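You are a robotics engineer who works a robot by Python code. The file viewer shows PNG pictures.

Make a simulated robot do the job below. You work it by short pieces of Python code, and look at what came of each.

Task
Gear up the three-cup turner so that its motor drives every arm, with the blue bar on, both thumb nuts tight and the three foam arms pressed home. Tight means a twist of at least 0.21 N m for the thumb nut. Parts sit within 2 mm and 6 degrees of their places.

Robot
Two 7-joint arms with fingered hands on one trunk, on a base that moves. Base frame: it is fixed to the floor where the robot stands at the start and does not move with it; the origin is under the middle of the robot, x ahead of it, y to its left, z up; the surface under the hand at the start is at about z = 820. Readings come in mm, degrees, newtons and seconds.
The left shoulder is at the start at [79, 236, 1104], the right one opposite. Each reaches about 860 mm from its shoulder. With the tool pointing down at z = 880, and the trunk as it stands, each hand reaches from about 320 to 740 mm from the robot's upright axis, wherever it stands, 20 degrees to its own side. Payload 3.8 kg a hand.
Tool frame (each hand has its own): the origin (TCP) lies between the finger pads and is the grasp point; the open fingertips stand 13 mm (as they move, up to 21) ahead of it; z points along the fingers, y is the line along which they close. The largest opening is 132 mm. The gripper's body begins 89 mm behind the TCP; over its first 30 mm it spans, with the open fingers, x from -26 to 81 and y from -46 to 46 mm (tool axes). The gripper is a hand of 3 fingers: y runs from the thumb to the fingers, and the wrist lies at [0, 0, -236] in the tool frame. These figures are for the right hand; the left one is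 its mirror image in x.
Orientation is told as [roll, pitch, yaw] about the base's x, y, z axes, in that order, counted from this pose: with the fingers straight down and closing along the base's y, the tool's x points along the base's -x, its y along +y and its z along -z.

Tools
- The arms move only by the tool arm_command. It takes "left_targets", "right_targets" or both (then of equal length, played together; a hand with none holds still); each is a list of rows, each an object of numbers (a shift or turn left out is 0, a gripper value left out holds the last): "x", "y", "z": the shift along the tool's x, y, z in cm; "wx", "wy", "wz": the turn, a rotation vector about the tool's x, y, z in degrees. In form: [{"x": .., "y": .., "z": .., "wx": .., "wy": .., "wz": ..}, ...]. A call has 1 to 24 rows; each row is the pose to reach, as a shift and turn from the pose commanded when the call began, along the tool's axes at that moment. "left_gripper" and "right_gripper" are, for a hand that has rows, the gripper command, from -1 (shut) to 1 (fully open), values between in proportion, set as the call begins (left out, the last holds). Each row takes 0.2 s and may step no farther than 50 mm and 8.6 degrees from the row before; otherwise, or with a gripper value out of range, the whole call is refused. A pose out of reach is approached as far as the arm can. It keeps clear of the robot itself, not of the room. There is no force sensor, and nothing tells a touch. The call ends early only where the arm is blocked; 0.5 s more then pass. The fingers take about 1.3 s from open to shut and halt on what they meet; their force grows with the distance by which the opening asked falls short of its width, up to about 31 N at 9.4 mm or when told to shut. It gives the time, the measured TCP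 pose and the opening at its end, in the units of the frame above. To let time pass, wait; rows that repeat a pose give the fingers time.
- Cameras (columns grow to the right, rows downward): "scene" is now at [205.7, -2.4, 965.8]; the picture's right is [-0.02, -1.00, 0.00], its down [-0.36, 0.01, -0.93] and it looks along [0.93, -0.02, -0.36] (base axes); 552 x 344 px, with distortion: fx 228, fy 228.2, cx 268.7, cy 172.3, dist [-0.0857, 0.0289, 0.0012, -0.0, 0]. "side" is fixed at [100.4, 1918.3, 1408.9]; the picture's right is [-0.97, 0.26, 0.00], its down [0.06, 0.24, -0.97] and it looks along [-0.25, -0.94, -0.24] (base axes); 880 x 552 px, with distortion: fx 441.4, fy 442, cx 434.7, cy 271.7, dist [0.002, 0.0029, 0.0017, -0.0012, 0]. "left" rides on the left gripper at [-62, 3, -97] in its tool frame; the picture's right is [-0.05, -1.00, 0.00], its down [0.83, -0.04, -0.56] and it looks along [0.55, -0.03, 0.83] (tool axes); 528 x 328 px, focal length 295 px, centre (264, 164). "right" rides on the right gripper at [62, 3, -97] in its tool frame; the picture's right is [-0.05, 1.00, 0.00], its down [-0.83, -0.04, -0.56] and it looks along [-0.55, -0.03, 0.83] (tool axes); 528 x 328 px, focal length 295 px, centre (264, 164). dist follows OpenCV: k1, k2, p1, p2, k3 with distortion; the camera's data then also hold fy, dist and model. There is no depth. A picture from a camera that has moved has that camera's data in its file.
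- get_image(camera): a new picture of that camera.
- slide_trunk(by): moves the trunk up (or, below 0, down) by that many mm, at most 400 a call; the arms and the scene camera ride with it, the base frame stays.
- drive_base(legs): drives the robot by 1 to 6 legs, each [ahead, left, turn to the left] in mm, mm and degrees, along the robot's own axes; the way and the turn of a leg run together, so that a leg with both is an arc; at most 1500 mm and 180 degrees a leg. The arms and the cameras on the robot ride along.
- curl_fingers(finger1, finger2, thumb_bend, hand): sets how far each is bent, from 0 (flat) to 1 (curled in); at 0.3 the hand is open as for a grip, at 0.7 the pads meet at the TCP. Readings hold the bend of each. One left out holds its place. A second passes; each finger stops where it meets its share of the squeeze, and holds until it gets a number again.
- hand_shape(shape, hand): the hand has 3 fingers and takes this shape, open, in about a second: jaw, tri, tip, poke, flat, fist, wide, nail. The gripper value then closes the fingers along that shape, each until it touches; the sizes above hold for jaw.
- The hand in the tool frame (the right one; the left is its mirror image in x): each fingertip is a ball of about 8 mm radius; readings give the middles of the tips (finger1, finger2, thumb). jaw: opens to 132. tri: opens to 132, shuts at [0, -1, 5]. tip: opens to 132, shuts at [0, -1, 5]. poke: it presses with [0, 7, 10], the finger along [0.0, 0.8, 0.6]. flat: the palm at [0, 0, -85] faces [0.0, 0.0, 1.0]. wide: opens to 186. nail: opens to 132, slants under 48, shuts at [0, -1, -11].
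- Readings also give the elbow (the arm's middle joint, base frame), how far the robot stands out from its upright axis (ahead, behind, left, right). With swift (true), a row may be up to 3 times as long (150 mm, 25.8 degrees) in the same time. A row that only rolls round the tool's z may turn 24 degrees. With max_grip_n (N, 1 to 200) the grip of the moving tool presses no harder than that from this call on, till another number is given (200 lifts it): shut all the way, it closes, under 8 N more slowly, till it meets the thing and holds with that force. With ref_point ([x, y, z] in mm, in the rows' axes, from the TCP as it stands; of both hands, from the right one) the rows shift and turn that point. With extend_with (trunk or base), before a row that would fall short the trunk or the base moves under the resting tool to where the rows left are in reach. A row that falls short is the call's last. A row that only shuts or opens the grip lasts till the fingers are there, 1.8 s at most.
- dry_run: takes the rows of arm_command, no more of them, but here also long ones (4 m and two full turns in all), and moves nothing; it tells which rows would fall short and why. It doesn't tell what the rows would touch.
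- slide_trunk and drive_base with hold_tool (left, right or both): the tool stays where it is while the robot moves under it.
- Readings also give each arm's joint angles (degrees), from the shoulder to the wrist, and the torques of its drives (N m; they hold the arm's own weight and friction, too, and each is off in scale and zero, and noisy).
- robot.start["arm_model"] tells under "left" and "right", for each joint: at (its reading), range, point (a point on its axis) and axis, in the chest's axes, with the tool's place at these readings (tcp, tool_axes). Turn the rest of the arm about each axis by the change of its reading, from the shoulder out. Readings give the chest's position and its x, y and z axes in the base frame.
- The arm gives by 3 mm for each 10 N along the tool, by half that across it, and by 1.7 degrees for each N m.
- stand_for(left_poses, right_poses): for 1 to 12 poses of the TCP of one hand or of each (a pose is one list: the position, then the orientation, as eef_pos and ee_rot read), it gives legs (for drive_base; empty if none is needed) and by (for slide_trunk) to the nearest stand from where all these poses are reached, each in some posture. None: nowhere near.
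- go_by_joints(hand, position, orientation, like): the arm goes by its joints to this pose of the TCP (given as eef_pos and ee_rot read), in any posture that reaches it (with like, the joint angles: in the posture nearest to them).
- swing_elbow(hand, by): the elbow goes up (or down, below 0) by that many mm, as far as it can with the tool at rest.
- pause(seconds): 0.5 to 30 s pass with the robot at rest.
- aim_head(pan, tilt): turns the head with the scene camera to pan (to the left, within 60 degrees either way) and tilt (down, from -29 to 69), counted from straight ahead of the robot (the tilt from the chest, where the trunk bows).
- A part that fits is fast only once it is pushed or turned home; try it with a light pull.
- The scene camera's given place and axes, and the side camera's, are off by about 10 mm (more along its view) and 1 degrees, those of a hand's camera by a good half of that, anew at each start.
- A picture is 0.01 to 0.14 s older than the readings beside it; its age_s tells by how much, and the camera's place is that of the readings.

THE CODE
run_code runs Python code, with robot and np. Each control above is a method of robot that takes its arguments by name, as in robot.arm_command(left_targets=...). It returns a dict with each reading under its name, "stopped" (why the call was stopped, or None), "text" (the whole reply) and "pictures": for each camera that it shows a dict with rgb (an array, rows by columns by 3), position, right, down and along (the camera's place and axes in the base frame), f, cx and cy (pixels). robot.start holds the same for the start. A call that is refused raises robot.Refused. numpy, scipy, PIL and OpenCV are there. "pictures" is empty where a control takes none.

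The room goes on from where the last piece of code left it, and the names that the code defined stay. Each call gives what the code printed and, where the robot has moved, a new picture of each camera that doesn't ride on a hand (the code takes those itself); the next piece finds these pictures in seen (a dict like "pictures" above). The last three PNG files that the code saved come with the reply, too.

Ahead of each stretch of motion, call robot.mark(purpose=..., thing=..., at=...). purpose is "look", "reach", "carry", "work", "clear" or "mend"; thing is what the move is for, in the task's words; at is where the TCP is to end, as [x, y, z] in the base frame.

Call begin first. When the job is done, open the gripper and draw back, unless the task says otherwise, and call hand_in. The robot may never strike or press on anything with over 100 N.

Request:
begin()

```text
The code runs in /workdir/runs/start0.
time_s: 0.0
left_eef_pos: [505.0, 327.8, 987.7]
left_ee_rot: [0.0, 0.0, 0.1]
left_width: 131.9
left_shape: jaw
left_bend: [0.3, 0.3, 0.3]
left_fingertips: [[-12.2, 73.0, 5.4], [12.4, 74.3, 4.4], [0.6, -74.8, 4.5]]
left_joint angles: [96.2, 82.0, -51.7, 98.3, -81.1, 103.7, -48.6]
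left_joint torques: [11.4, 6.11, 8.5, 0.27, -0.18, 0.02, -0.03]
left_elbow: [269.5, 497.2, 1146.2]
right_eef_pos: [302.3, -27.6, 1172.0]
right_ee_rot: [-0.1, 0.0, 0.1]
right_width: 132.2
right_shape: jaw
right_bend: [0.3, 0.3, 0.3]
right_fingertips: [[11.7, 73.3, 5.0], [-11.7, 74.4, 4.7], [0.4, -75.0, 4.2]]
right_joint angles: [134.5, 43.2, -45.9, 105.9, -52.8, 115.2, -161.9]
right_joint torques: [12.59, 3.46, 3.58, -2.21, 0.01, 0.05, 0.01]
right_elbow: [360.6, -283.0, 1265.9]
trunk travel left (down, up): [-400.0, 82.0]
robot x, y, heading: [0.9, -2.5, -0.1]
stands out: [592.0, 280.0, 563.0, 349.0]
chest position: [34.1, 0.3, 1100.3]
chest axes: [[0.9148, 0.0, -0.4039], [0.0, 1.0, 0.0], [0.4039, 0.0, 0.9148]]
head pan, tilt: [-1.3, 21.3]
at 0 s; pictures: scene, side
```

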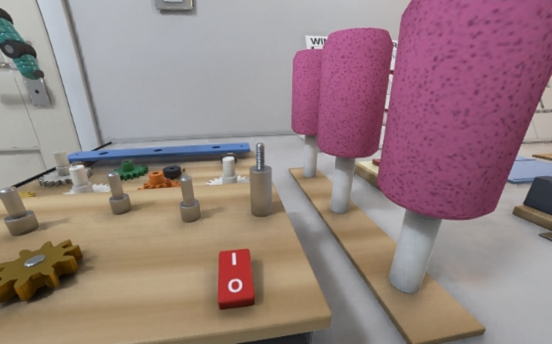

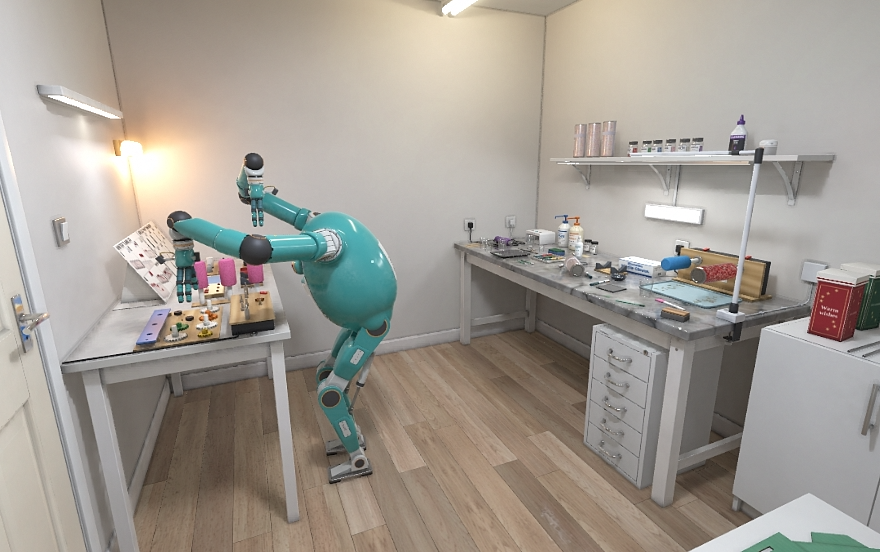

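```python
import numpy as np, cv2
from PIL import Image
def save(p,name,s=2,crop=None):
    a=p['rgb']
    if crop: a=a[crop[1]:crop[3],crop[0]:crop[2]]
    Image.fromarray(a).resize((int(a.shape[1]*s),int(a.shape[0]*s)),Image.LANCZOS).save(name)
print(robot.start.keys())
print(robot.start['arm_model'])
P={}
for c in ['left','right','scene','side']:
    r=robot.get_image(camera=c)
    P[c]=r['pictures'][c]
    print(c,{k:v for k,v in P[c].items() if k!='rgb'})
save(P['left'],'l.png',2.5);save(P['right'],'r.png',2.5);save(P['side'],'s.png',5,(90,200,330,380))
print(r['text'])
```

```text
dict_keys(['stopped', 'text', 'time_s', 'left_eef_pos', 'left_ee_rot', 'left_width', 'left_shape', 'left_bend', 'left_fingertips', 'left_joint angles', 'left_joint torques', 'left_elbow', 'right_eef_pos', 'right_ee_rot', 'right_width', 'right_shape', 'right_bend', 'right_fingertips', 'right_joint angles', 'right_joint torques', 'right_elbow', 'trunk travel left (down, up)', 'robot x, y, heading', 'stands out', 'chest position', 'chest axes', 'head pan, tilt', 'pictures', 'arm_model'])
{'left': {'at': [96.19, 81.96, -51.73, 98.25, -81.13, 103.71, -48.64], 'range': [[-66.0, 170.0], [-23.0, 147.0], [-147.0, 147.0], [2.0, 144.0], [-164.0, 164.0], [-115.0, 115.0], [-172.0, 172.0]], 'point': [[20.0, 173.9, 0.0], [40.3, 236.2, 21.6], [81.3, 318.5, 51.7], [195.8, 495.0, 138.6], [265.4, 456.6, 198.8], [381.1, 326.9, 302.4], [403.3, 326.9, 252.1]], 'axis': [[0.0, -0.9553, -0.2955], [-0.1077, -0.2938, 0.9498], [-0.4237, -0.8507, -0.3112], [0.6416, -0.0393, -0.766], [-0.572, 0.6409, -0.512], [0.6039, 0.7514, 0.266], [-0.4038, 0.0007, 0.9149]], 'slides': [False, False, False, False, False, False, False], 'tcp': [476.6, 326.8, 86.2], 'tool_axes': [[-0.9149, -0.0012, -0.4038], [-0.0008, 1.0, -0.0011],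 [0.4038, -0.0007, -0.9149]]}, 'right': {'at': [134.47, 43.24, -45.88, 105.91, -52.79, 115.16, -161.94], 'range': [[-66.0, 170.0], [-23.0, 147.0], [-147.0, 147.0], [2.0, 144.0], [-164.0, 164.0], [-115.0, 115.0], [-172.0, 172.0]], 'point': [[20.0, -173.9, 0.0], [34.6, -232.7, 33.1], [96.6, -255.3, 103.8], [233.5, -283.5, 283.5], [208.8, -201.5, 334.5], [122.1, -27.3, 390.3], [144.3, -27.3, 340.0]], 'axis': [[0.0, -0.9553, 0.2955], [0.7006, -0.2109, -0.6817], [0.6411, -0.2336, 0.7311], [-0.7211, -0.5095, 0.4696], [-0.4284, 0.8605, 0.2757], [-0.8697, -0.3099, -0.3841], [0.4039, 0.0001, -0.9148]], 'slides': [False, False, False, False, False, False, False], 'tcp': [217.6, -27.3, 174.1], 'tool_axes': [[-0.9148, 0.0001, -0.4039], [0.0001, 1.0, 0.0001], [0.4039, 0.0001, -0.9148]]}}
left {'position': array([ 566.7,  329.9, 1084.3]), 'right': array([ 5.370e-02, -9.986e-01,  5.000e-04]), 'down': array([-0.83  , -0.0444,  0.556 ]), 'along': array([-0.5551, -0.0303, -0.8312]), 'f': 295.2, 'cx': 264.0, 'cy': 164.0, 'age_s': 0.027}
right {'position': array([ 240.3,  -23.9, 1269.3]), 'right': array([5.320e-02, 9.985e-01, 3.000e-04]), 'down': array([ 0.8304, -0.0444,  0.5554]), 'along': array([ 0.5546, -0.0293, -0.8316]), 'f': 295.2, 'cx': 264.0, 'cy': 164.0, 'age_s': 0.046}
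scene {'position': array([205.7,  -2.4, 965.8]), 'right': array([-0.0222, -0.9998,  0.    ]), 'down': array([-0.3635,  0.0081, -0.9316]), 'along': array([ 0.9313, -0.0207, -0.3636]), 'f': 228.0, 'cx': 268.7, 'cy': 172.3, 'fy': 228.2, 'dist': array([-0.0857,  0.0289,  0.0012, -0.    ,  0.    ]), 'model': 'radial', 'age_s': 0.05}
side {'position': array([ 100.4, 1918.3, 1408.9]), 'right': array([-0.9652,  0.2614,  0.    ]), 'down': array([ 0.064 ,  0.2363, -0.9696]), 'along': array([-0.2535, -0.9358, -0.2449]), 'f': 441.4, 'cx': 434.7, 'cy': 271.7, 'fy': 442.0, 'dist': array([ 0.002 ,  0.0029,  0.0017, -0.0012,  0.    ]), 'model': 'radial', 'age_s': 0.062}
taken
at 0 s; pictures: l.png, r.png, s.png
```

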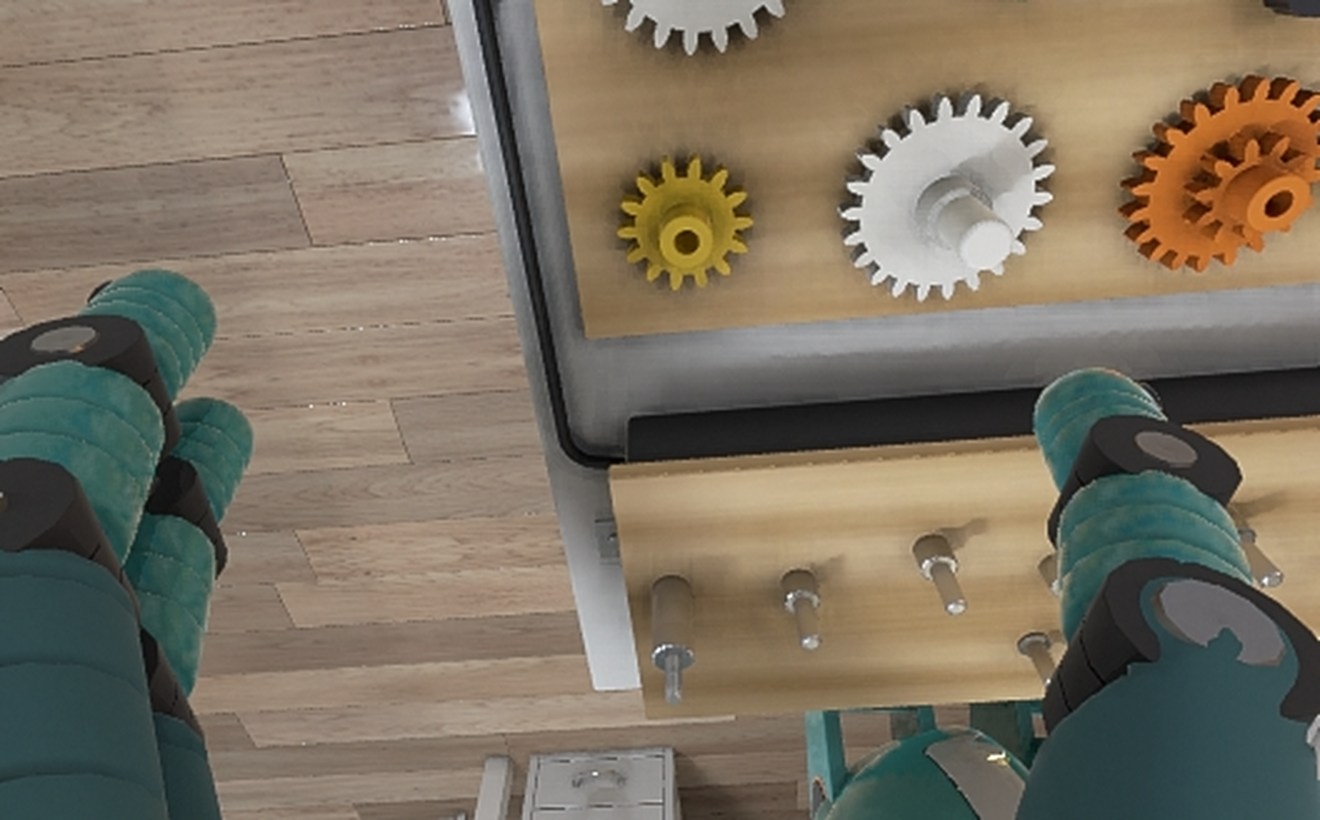

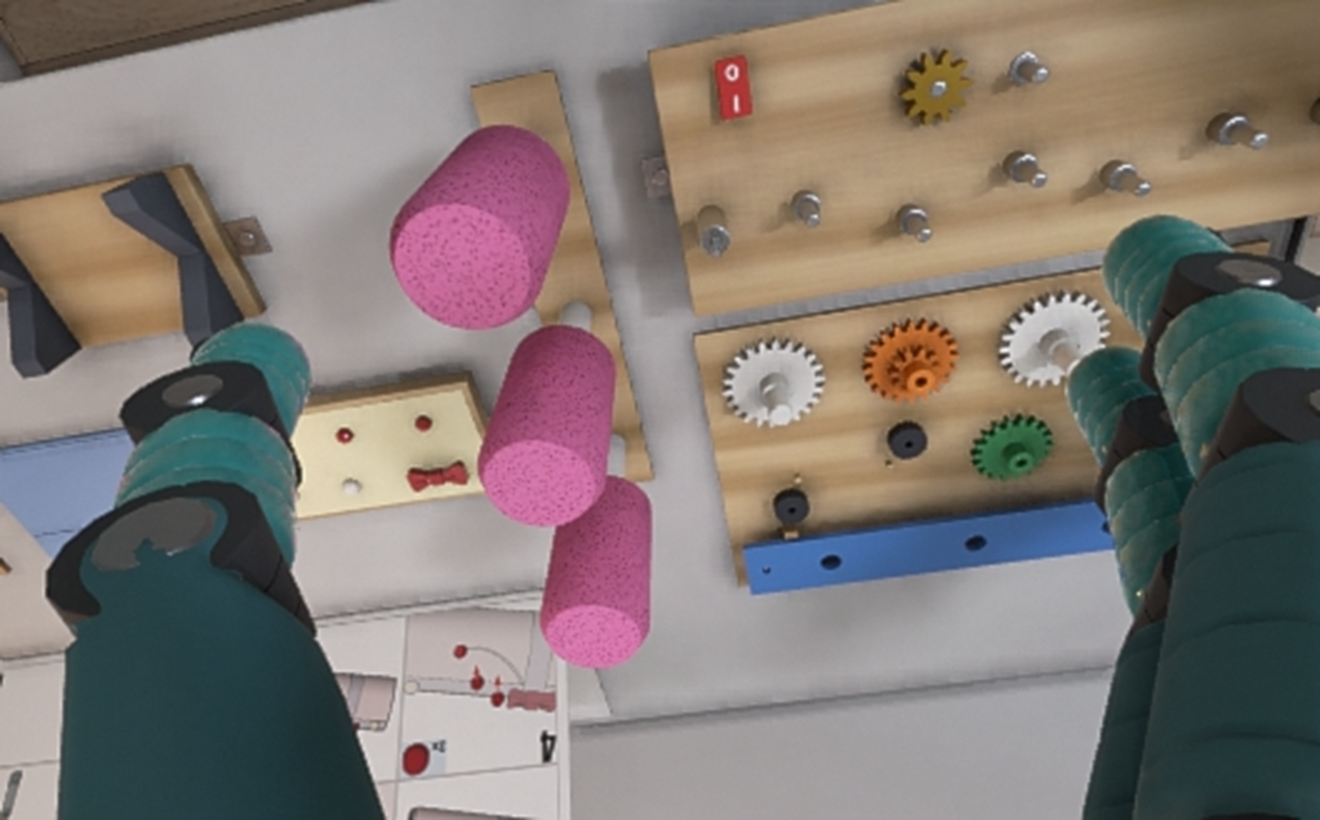

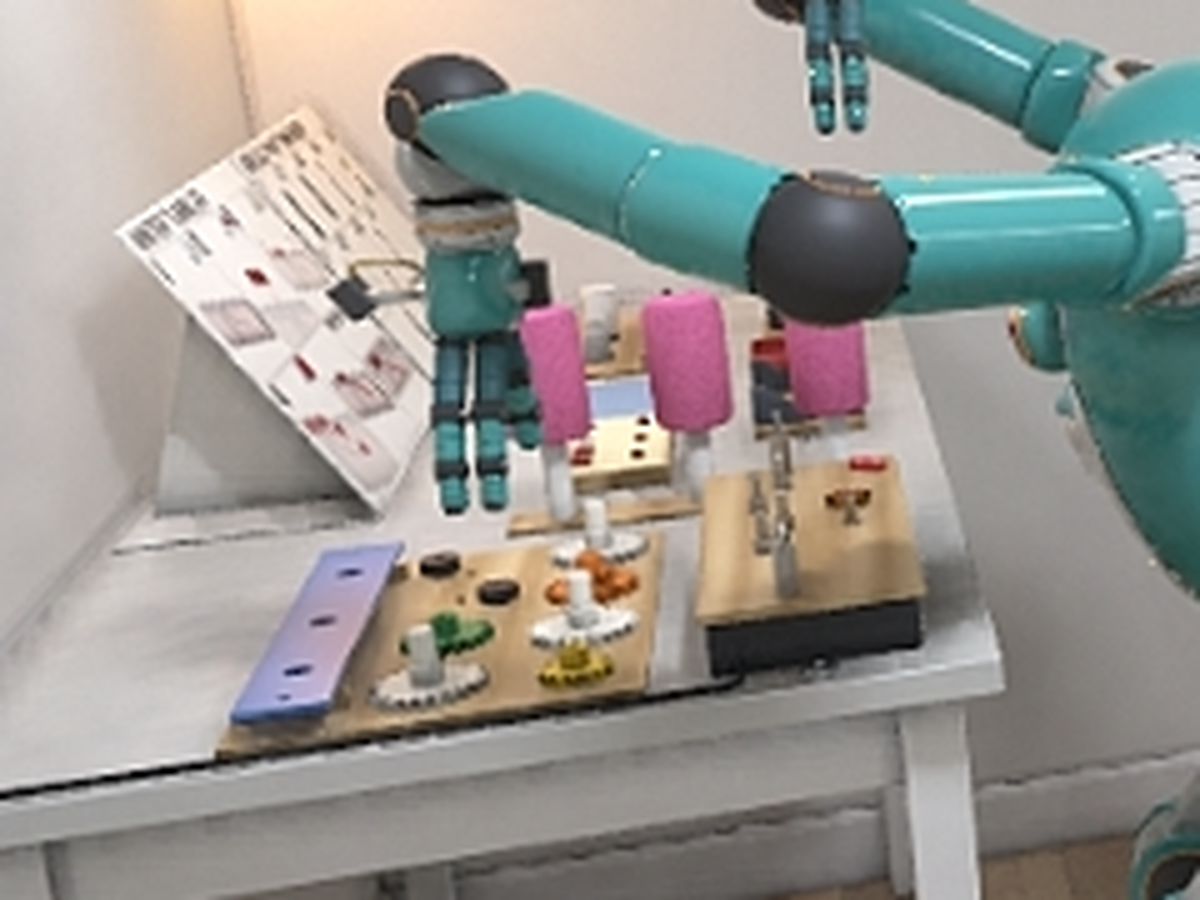

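```python
save(P['right'],'r.png',5,(250,0,528,250));save(P['scene'],'s.png',4,(0,100,340,344));save(P['left'],'l.png',4.5,(220,0,528,300))
```

```text
at 0 s; pictures: r.png, s.png, l.png
```

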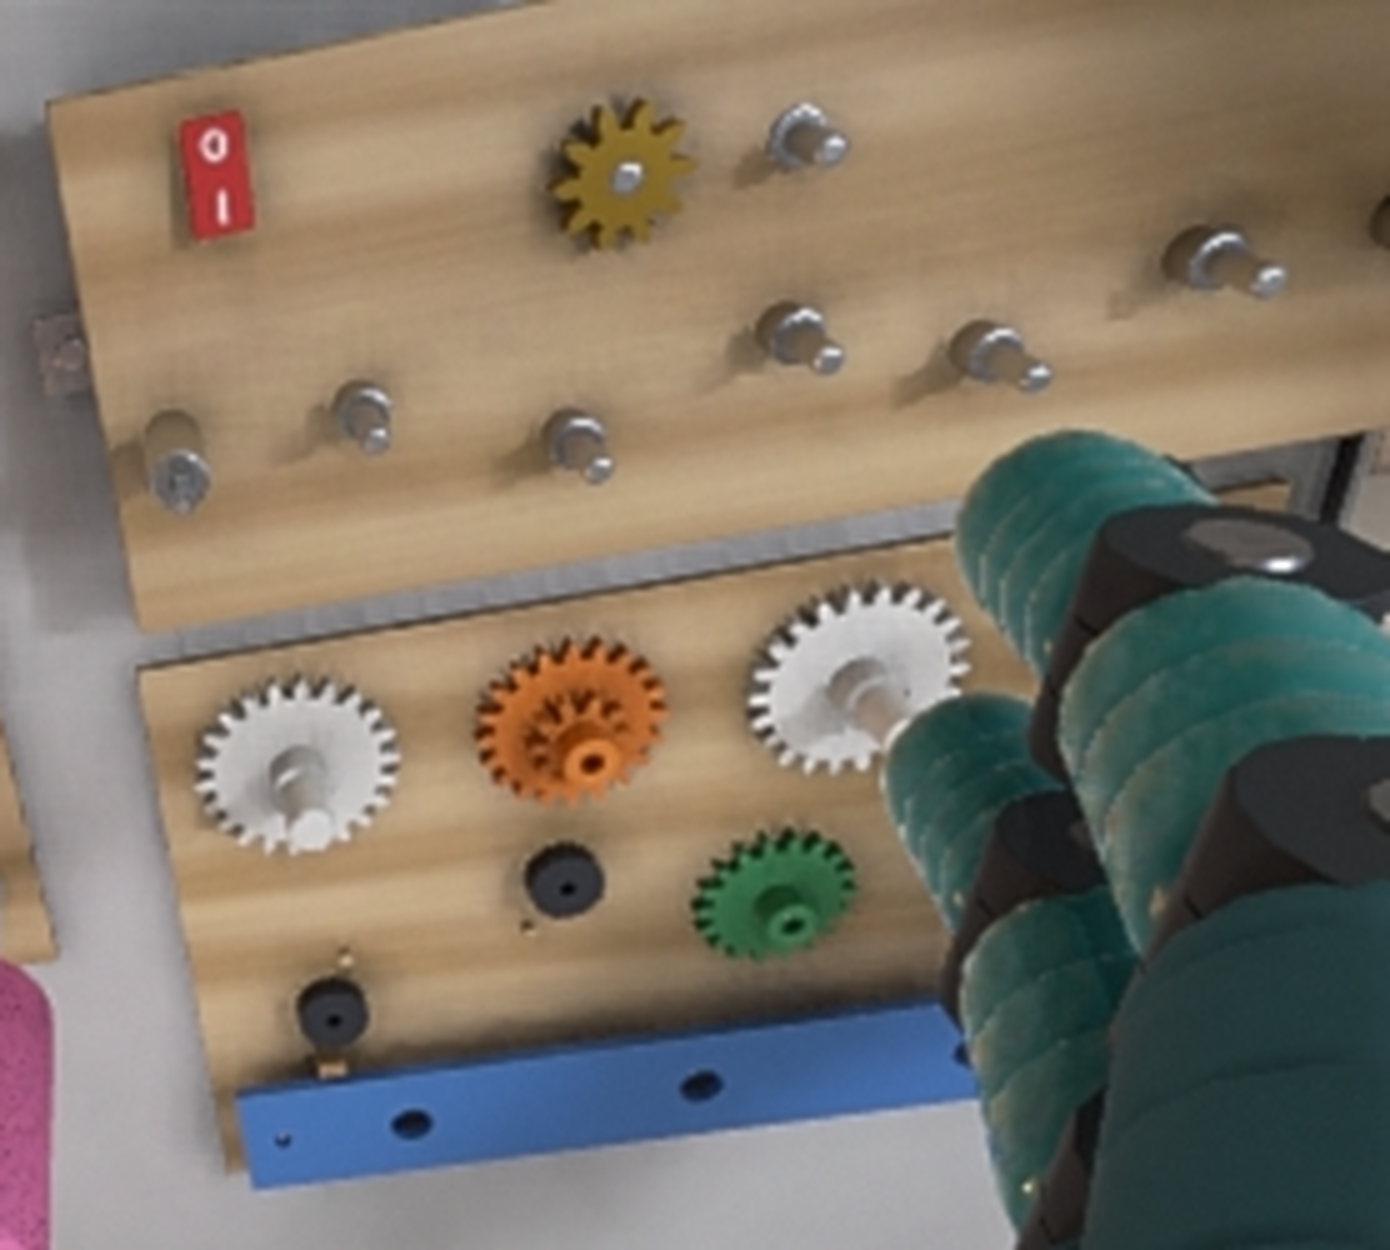

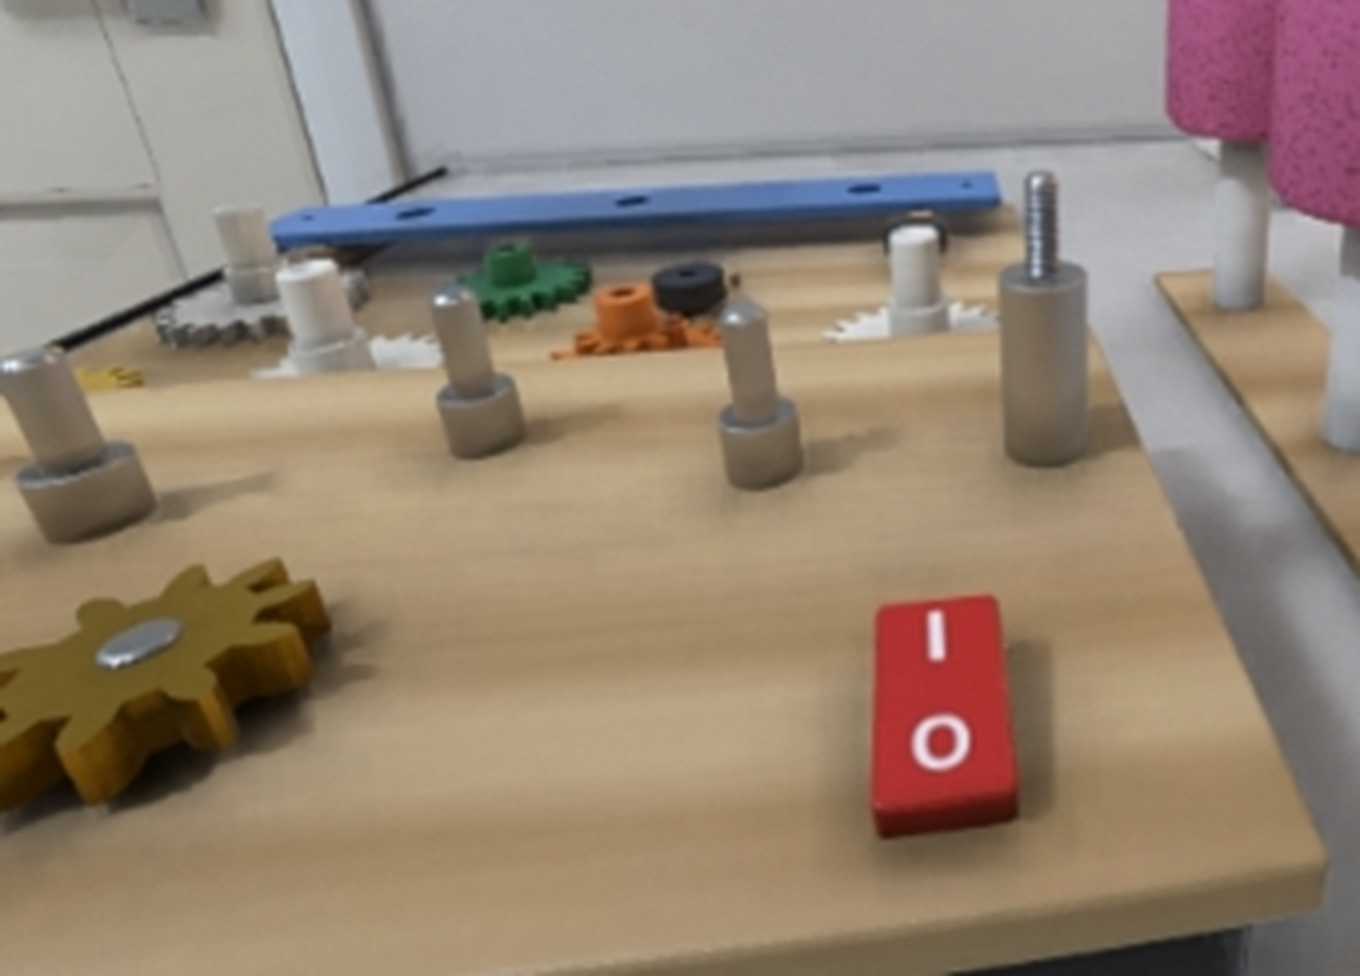

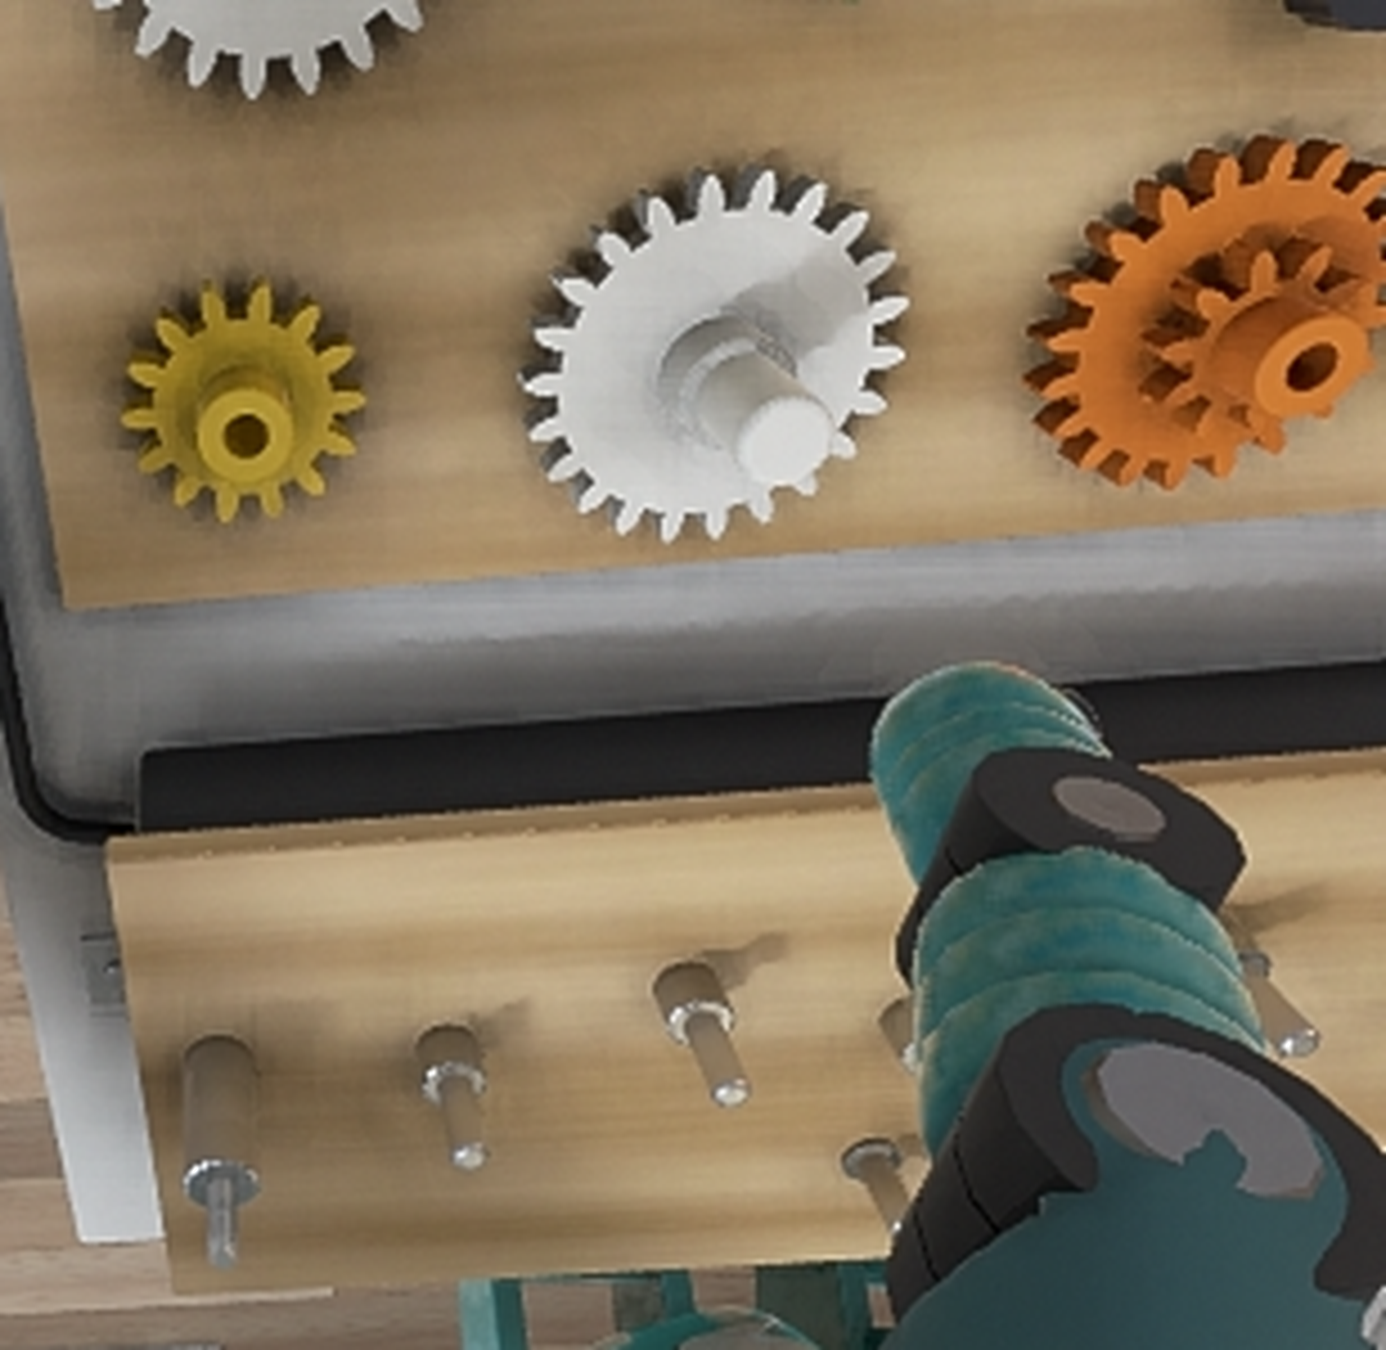

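```python
import pickle, os
from scipy.spatial.transform import Rotation as Rot
from scipy.optimize import least_squares
np.set_printoptions(precision=2,suppress=True,linewidth=170)
R0=np.diag([-1.,1,-1])
def RR(rpy): return Rot.from_euler('xyz',rpy,degrees=True).as_matrix()@R0
def RPY(R): return Rot.from_matrix(R@R0.T).as_euler('xyz',degrees=True)
V={}
def snap(cam,name):
    r=robot.get_image(camera=cam); p=dict(r['pictures'][cam]); p['cam']=cam
    p['rd']={k:v for k,v in r.items() if k not in('pictures','text')}
    V[name]=p; return p
for c in ['left','right','scene','side']: snap(c,c+'0')
print(V['left0']['rd'].keys())
robot.mark(purpose='look',thing='three-cup turner',at=[505,328,988])
r=robot.aim_head(pan=38,tilt=24)
print(r['text'])
snap('scene','scene1'); save(V['scene1'],'s.png',3)
print({k:v for k,v in V['scene1'].items() if k not in('rgb','rd')})
```

```text
dict_keys(['stopped', 'taken'])
time_s: 1.5
left_eef_pos: [505.0, 327.8, 987.6]
left_ee_rot: [0.0, 0.0, 0.1]
left_width: 131.9
left_shape: jaw
left_bend: [0.3, 0.3, 0.3]
left_fingertips: [[-12.2, 73.0, 5.4], [12.4, 74.3, 4.4], [0.6, -74.8, 4.5]]
left_joint angles: [96.2, 82.0, -51.7, 98.3, -81.1, 103.7, -48.6]
left_joint torques: [10.87, 6.06, 8.31, 0.55, -0.16, 0.05, -0.11]
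left_elbow: [269.5, 497.2, 1146.2]
right_eef_pos: [302.3, -27.6, 1172.0]
right_ee_rot: [-0.1, 0.0, 0.1]
right_width: 132.2
right_shape: jaw
right_bend: [0.3, 0.3, 0.3]
right_fingertips: [[11.7, 73.3, 5.0], [-11.7, 74.4, 4.7], [0.4, -75.0, 4.2]]
right_joint angles: [134.5, 43.2, -45.9, 105.9, -52.8, 115.2, -161.9]
right_joint torques: [12.62, 3.1, 3.46, -2.0, 0.02, 0.03, 0.1]
right_elbow: [360.6, -283.0, 1265.9]
trunk travel left (down, up): [-400.0, 82.0]
robot x, y, heading: [0.9, -2.5, -0.1]
stands out: [592.0, 280.0, 563.0, 349.0]
chest position: [34.1, 0.3, 1100.3]
chest axes: [[0.9148, 0.0, -0.4039], [0.0, 1.0, 0.0], [0.4039, 0.0, 0.9148]]
head pan, tilt: [38.0, 24.1]
{'position': array([182.4,  65.3, 960.7]), 'right': array([ 0.62, -0.79,  0.  ]), 'down': array([-0.32, -0.25, -0.91]), 'along': array([ 0.72,  0.56, -0.41]), 'f': 228.0, 'cx': 268.7, 'cy': 172.3, 'fy': 228.2, 'dist': array([-0.09,  0.03,  0.  , -0.  ,  0.  ]), 'model': 'radial', 'age_s': 0.047, 'cam': 'scene'}
at 1 s; pictures: scene, side, s.png
```

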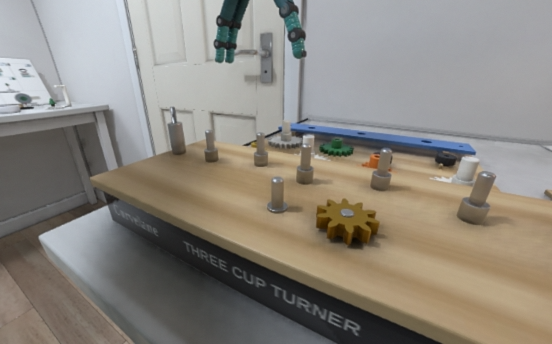

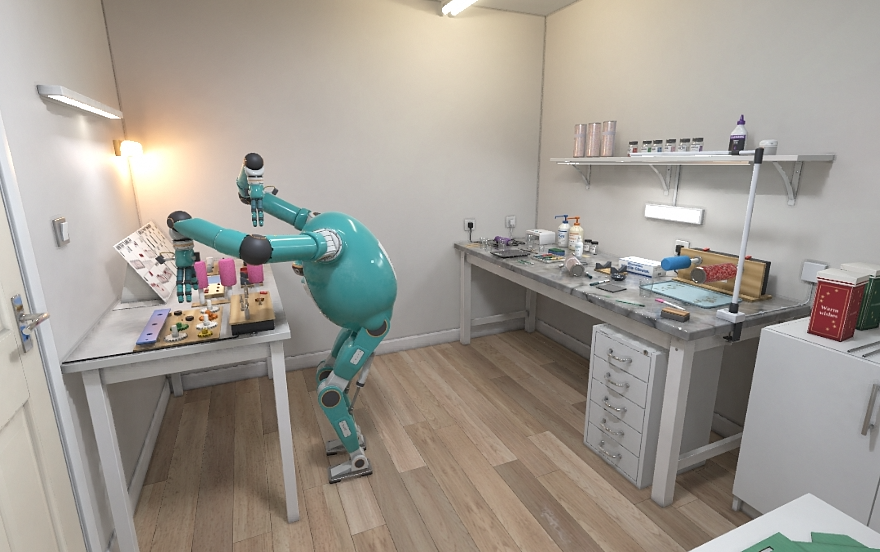

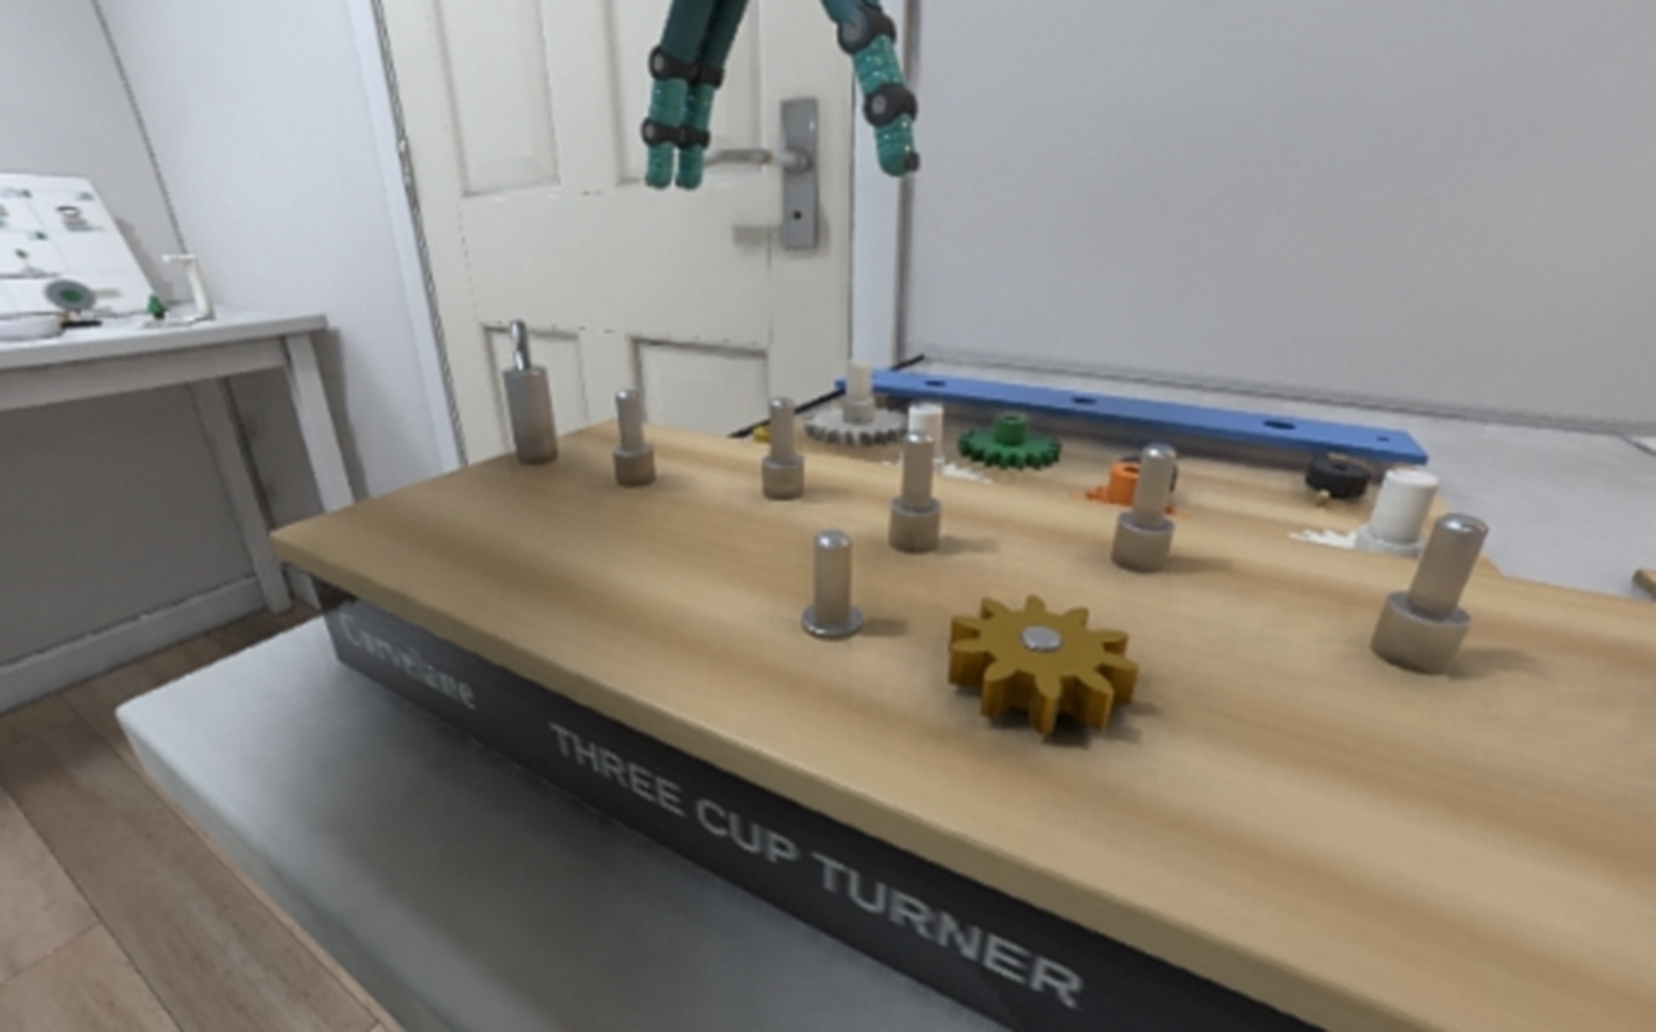

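```python
CAL={c:np.zeros(6) for c in ['left','right','scene','side']}
def campose(p,cal=None):
    c=(cal or CAL)[p['cam']]
    Rg=np.array([p['right'],p['down'],p['along']]).T
    U,_,Vt=np.linalg.svd(Rg); Rg=U@Vt
    return Rg@Rot.from_rotvec(np.radians(c[3:6])).as_matrix(), np.array(p['position'])+Rg@c[:3]
def proj(p,X,cal=None):
    R,t=campose(p,cal); q=(np.asarray(X,float)-t)@R
    x=q[...,0]/q[...,2]; y=q[...,1]/q[...,2]
    if 'dist' in p:
        k1,k2,p1,p2,k3=p['dist']; r2=x*x+y*y; g=1+k1*r2+k2*r2**2+k3*r2**3
        x,y=x*g+2*p1*x*y+p2*(r2+2*x*x), y*g+p1*(r2+2*y*y)+2*p2*x*y
    return np.stack([p['f']*x+p['cx'],p.get('fy',p['f'])*y+p['cy']],-1)
def ray(p,uv,cal=None):
    R,t=campose(p,cal)
    x=(uv[0]-p['cx'])/p['f']; y=(uv[1]-p['cy'])/p.get('fy',p['f'])
    if 'dist' in p:
        k1,k2,p1,p2,k3=p['dist']; x0,y0=x,y
        for i in range(30):
            r2=x*x+y*y; g=1+k1*r2+k2*r2**2+k3*r2**3
            x,y=(x0-2*p1*x*y-p2*(r2+2*x*x))/g,(y0-p1*(r2+2*y*y)-2*p2*x*y)/g
    d=R@np.array([x,y,1]); return t,d/np.linalg.norm(d)
def onz(p,uv,z):
    t,d=ray(p,uv); return t+d*(z-t[2])/d[2]
OBS=[]
def add(view,pts,crop=(0,0),s=1,sig=0.5):
    for k,(X,Y) in pts.items(): OBS.append((view,k,np.array([crop[0]+X/s,crop[1]+Y/s]),sig))
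add('right0',dict(PRs=(180,479),A=(375,437),B=(597,466),C=(827,357),D=(1034,375),E=(1268,278),F=(828,147),M=(627,177),O=(592,763),G=(792,924),W1=(311,830),N1=(567,887),N2=(334,1019),bR=(283,1140),b1=(412,1124),b2=(701,1086),cFR=(141,632),cNR=(48,102)),(250,0),5)
add('scene0',dict(PRt=(1041,173),PRs=(1043,274),A=(744,308),B=(453,291),C=(30,356),M=(139,643),O=(623,290),G=(509,247),W1=(914,232),W2=(306,268),W3=(238,209),N1=(688,272),bR=(966,185),b1=(864,189),b2=(632,201),b3=(415,213),bL=(307,218),cNR=(1325,862)),(0,100),4)
add('scene1',dict(A=(1462,522),B=(1158,450),C=(919,438),D=(781,400),E=(627,392),PLt=(517,322),PLs=(525,371),F=(832,537),M=(1041,637),G=(1011,417),W1=(1410,477),W2=(925,408),W3=(860,365),N2=(1338,464),bR=(1383,439),b1=(1279,423),b2=(1083,400),b3=(934,383),cNL=(272,533),cFL=(612,421)),(0,0),3)
add('left0',dict(PLt=(224,1255),PLs=(222,1182),E=(470,1156),D=(731,1092),B=(1299,1041),W2=(786,443),O=(1312,366),Y=(243,433),cFL=(107,862),cNL=(175,1293)),(220,0),4.5)
def tri(obs):
    A=np.zeros((3,3));b=np.zeros(3)
    for v,uv in obs:
        t,d=ray(V[v],uv); M=np.eye(3)-np.outer(d,d); A+=M;b+=M@t
    return np.linalg.solve(A,b)
def BA(cams=('left','right','scene'),verbose=True):
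    names=sorted({k for _,k,_,_ in OBS if len({o[0] for o in OBS if o[1]==k})>1})
    X0=np.array([tri([(v,uv) for v,k,uv,_ in OBS if k==n]) for n in names])
    pri={'left':[3.5]*3+[.4]*3,'right':[3.5]*3+[.4]*3,'scene':[6,6,9]+[.7]*3}
    def un(x):
        cal=dict(CAL); 
        for i,c in enumerate(cams): cal[c]=x[6*i:6*i+6]
        return cal,dict(zip(names,x[6*len(cams):].reshape(-1,3)))
    def f(x):
        cal,X=un(x)
        r=[(proj(V[v],X[k],cal)-uv)/s for v,k,uv,s in OBS if k in X]
        r+=[cal[c]/pri[c] for c in cams]
        return np.concatenate(r)
    s=least_squares(f,np.concatenate([CAL[c] for c in cams]+[X0.ravel()]),loss='soft_l1')
    cal,X=un(s.x); CAL.update(cal)
    if verbose:
        for c in cams: print(c,cal[c])
        for n in names: print(n,X[n],[ (v,np.round(proj(V[v],X[n])-uv,1).tolist()) for v,k,uv,_ in OBS if k==n])
    return X
X=BA()
for a,b in ['AB','BC','CD','DE','CF','FM','AC','CE']: print(a,b,np.linalg.norm((X[a]-X[b])[:2]))
```

```text
left [0.02 0.27 3.34 0.35 0.14 0.31]
right [-2.93  1.24 -3.62  0.15  0.07 -0.13]
scene [ 4.94  0.62 24.59  0.83 -0.11  0.25]
A [371.91  45.51 899.52] [('right0', [-0.1, 0.0]), ('scene0', [0.0, 0.6]), ('scene1', [0.0, -0.4])]
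B [383.53 104.52 899.18] [('right0', [0.1, 0.5]), ('scene0', [-0.1, 0.4]), ('scene1', [0.2, -0.1]), ('left0', [-0.1, 0.1])]
C [357.3  158.24 898.73] [('right0', [0.1, 0.1]), ('scene0', [0.0, 0.4]), ('scene1', [0.1, -0.5])]
D [364.44 211.58 899.2 ] [('right0', [0.2, 0.1]), ('scene1', [-0.0, 0.2]), ('left0', [0.1, 0.0])]
E [343.06 260.92 899.34] [('right0', [-0.1, 0.0]), ('scene1', [-0.0, -0.0]), ('left0', [-0.0, 0.0])]
F [309.58 151.73 889.08] [('right0', [0.2, -0.0]), ('scene1', [0.1, 0.0])]
G [580.97 218.82 846.52] [('right0', [-0.1, 0.1]), ('scene0', [-0.3, -0.2]), ('scene1', [0.2, 0.3])]
M [315.4  107.27 878.58] [('right0', [-0.6, -0.5]), ('scene0', [0.1, -0.4]), ('scene1', [-0.4, 0.1])]
N1 [564.83 137.47 839.77] [('right0', [-0.0, 0.0]), ('scene0', [-0.0, 0.0])]
N2 [622.87  56.44 841.28] [('right0', [0.4, 0.1]), ('scene1', [0.2, 0.1])]
O [501.75 132.66 855.85] [('right0', [-0.0, -0.1]), ('scene0', [-0.1, -0.0]), ('left0', [0.0, -0.0])]
PLs [336.08 312.15 902.03] [('scene1', [-0.1, -0.1]), ('left0', [0.0, -0.1])]
PLt [336.14 312.24 919.66] [('scene1', [0.2, 0.1]), ('left0', [-0.1, 0.2])]
PRs [379.47  -5.28 902.69] [('right0', [-0.1, 0.0]), ('scene0', [-0.1, -0.0])]
W1 [514.9   38.96 869.41] [('right0', [0.1, 0.0]), ('scene0', [0.0, 0.3]), ('scene1', [0.1, -0.2])]
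W2 [488.49 226.27 869.53] [('scene0', [-0.1, -0.1]), ('scene1', [0.3, 0.1]), ('left0', [-0.1, 0.0])]
W3 [564.02 314.57 868.95] [('scene0', [0.0, 0.1]), ('scene1', [-0.0, -0.2])]
b1 [676.53  88.93 845.3 ] [('right0', [-0.0, -0.1]), ('scene0', [0.1, -0.6]), ('scene1', [-0.1, 0.3])]
b2 [662.52 202.08 844.1 ] [('right0', [0.0, -0.0]), ('scene0', [0.1, -0.3]), ('scene1', [-0.1, 0.2])]
b3 [649.33 306.06 843.45] [('scene0', [-0.0, -0.1]), ('scene1', [-0.0, 0.2])]
bR [683.86  37.37 844.17] [('right0', [-0.1, -0.1]), ('scene0', [0.5, -0.3]), ('scene1', [-0.3, 0.0])]
cFL [391.17 338.59 866.32] [('scene1', [-0.1, -0.1]), ('left0', [0.0, -0.1])]
cNL [245.76 318.45 866.99] [('scene1', [-0.1, -0.1]), ('left0', [0.1, -0.3])]
cNR [293.23 -35.08 867.66] [('right0', [-0.0, -0.0]), ('scene0', [-0.0, -0.0])]
A B 60.14211116262163
B C 59.77863372646721
C D 53.80901845536284
D E 53.77616835731534
C F 48.15868578240973
F M 44.835009451043554
A C 113.6702988143722
C E 103.65987254793613
at 1 s; pictures: none, as the robot has not moved
```

```python
def rect(p,c,z,half=45,k=6):
    g=(np.arange(2*half*k)+.5)/k-half
    # picture: up=+x, right=-y
    Xg=np.stack(np.broadcast_arrays(c[0]-g[:,None],c[1]-g[None,:],z),-1).astype(float)
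    uv=proj(p,Xg)-.5
    return cv2.remap(p['rgb'],uv[...,0].astype('f4'),uv[...,1].astype('f4'),cv2.INTER_CUBIC)
def circ(im,r,half=45,k=6,col=(255,0,0),off=(0,0)):
    cv2.circle(im,(int((half-off[1])*k*16),int((half-off[0])*k*16)),int(r*k*16),col,1,cv2.LINE_AA,4); return im
def avg(cam,name,n=4):
    a=[snap(cam,name)['rgb'].astype(float) for i in range(n)]
    V[name]['rgb']=np.mean(a,0).round().astype('u1'); return V[name]
avg('left','left0');avg('right','right0');avg('scene','scene1')
X['Y']=onz(V['left0'],(220+243/4.5,433/4.5),846.3); print(X['Y'])
ims=[]
for v,n,z,r in [('left0','Y',836,24),('left0','W2',836,36),('left0','O',836,33),('left0','W3',836,36),('right0','W1',836,36),('right0','G',836,30),('right0','O',836,33),('right0','M',878.5,18)]:
    ims.append(circ(rect(V[v],X[n],z,45,4),r,45,4))
Image.fromarray(np.vstack([np.hstack(ims[:4]),np.hstack(ims[4:])])).save('a.png')
save(V['scene1'],'b.png',8,(250,110,400,255))
save(V['scene1'],'c.png',9,(390,125,530,235))
```

```text
[477.17 315.74 846.3 ]
at 1 s; pictures: a.png, b.png, c.png
```

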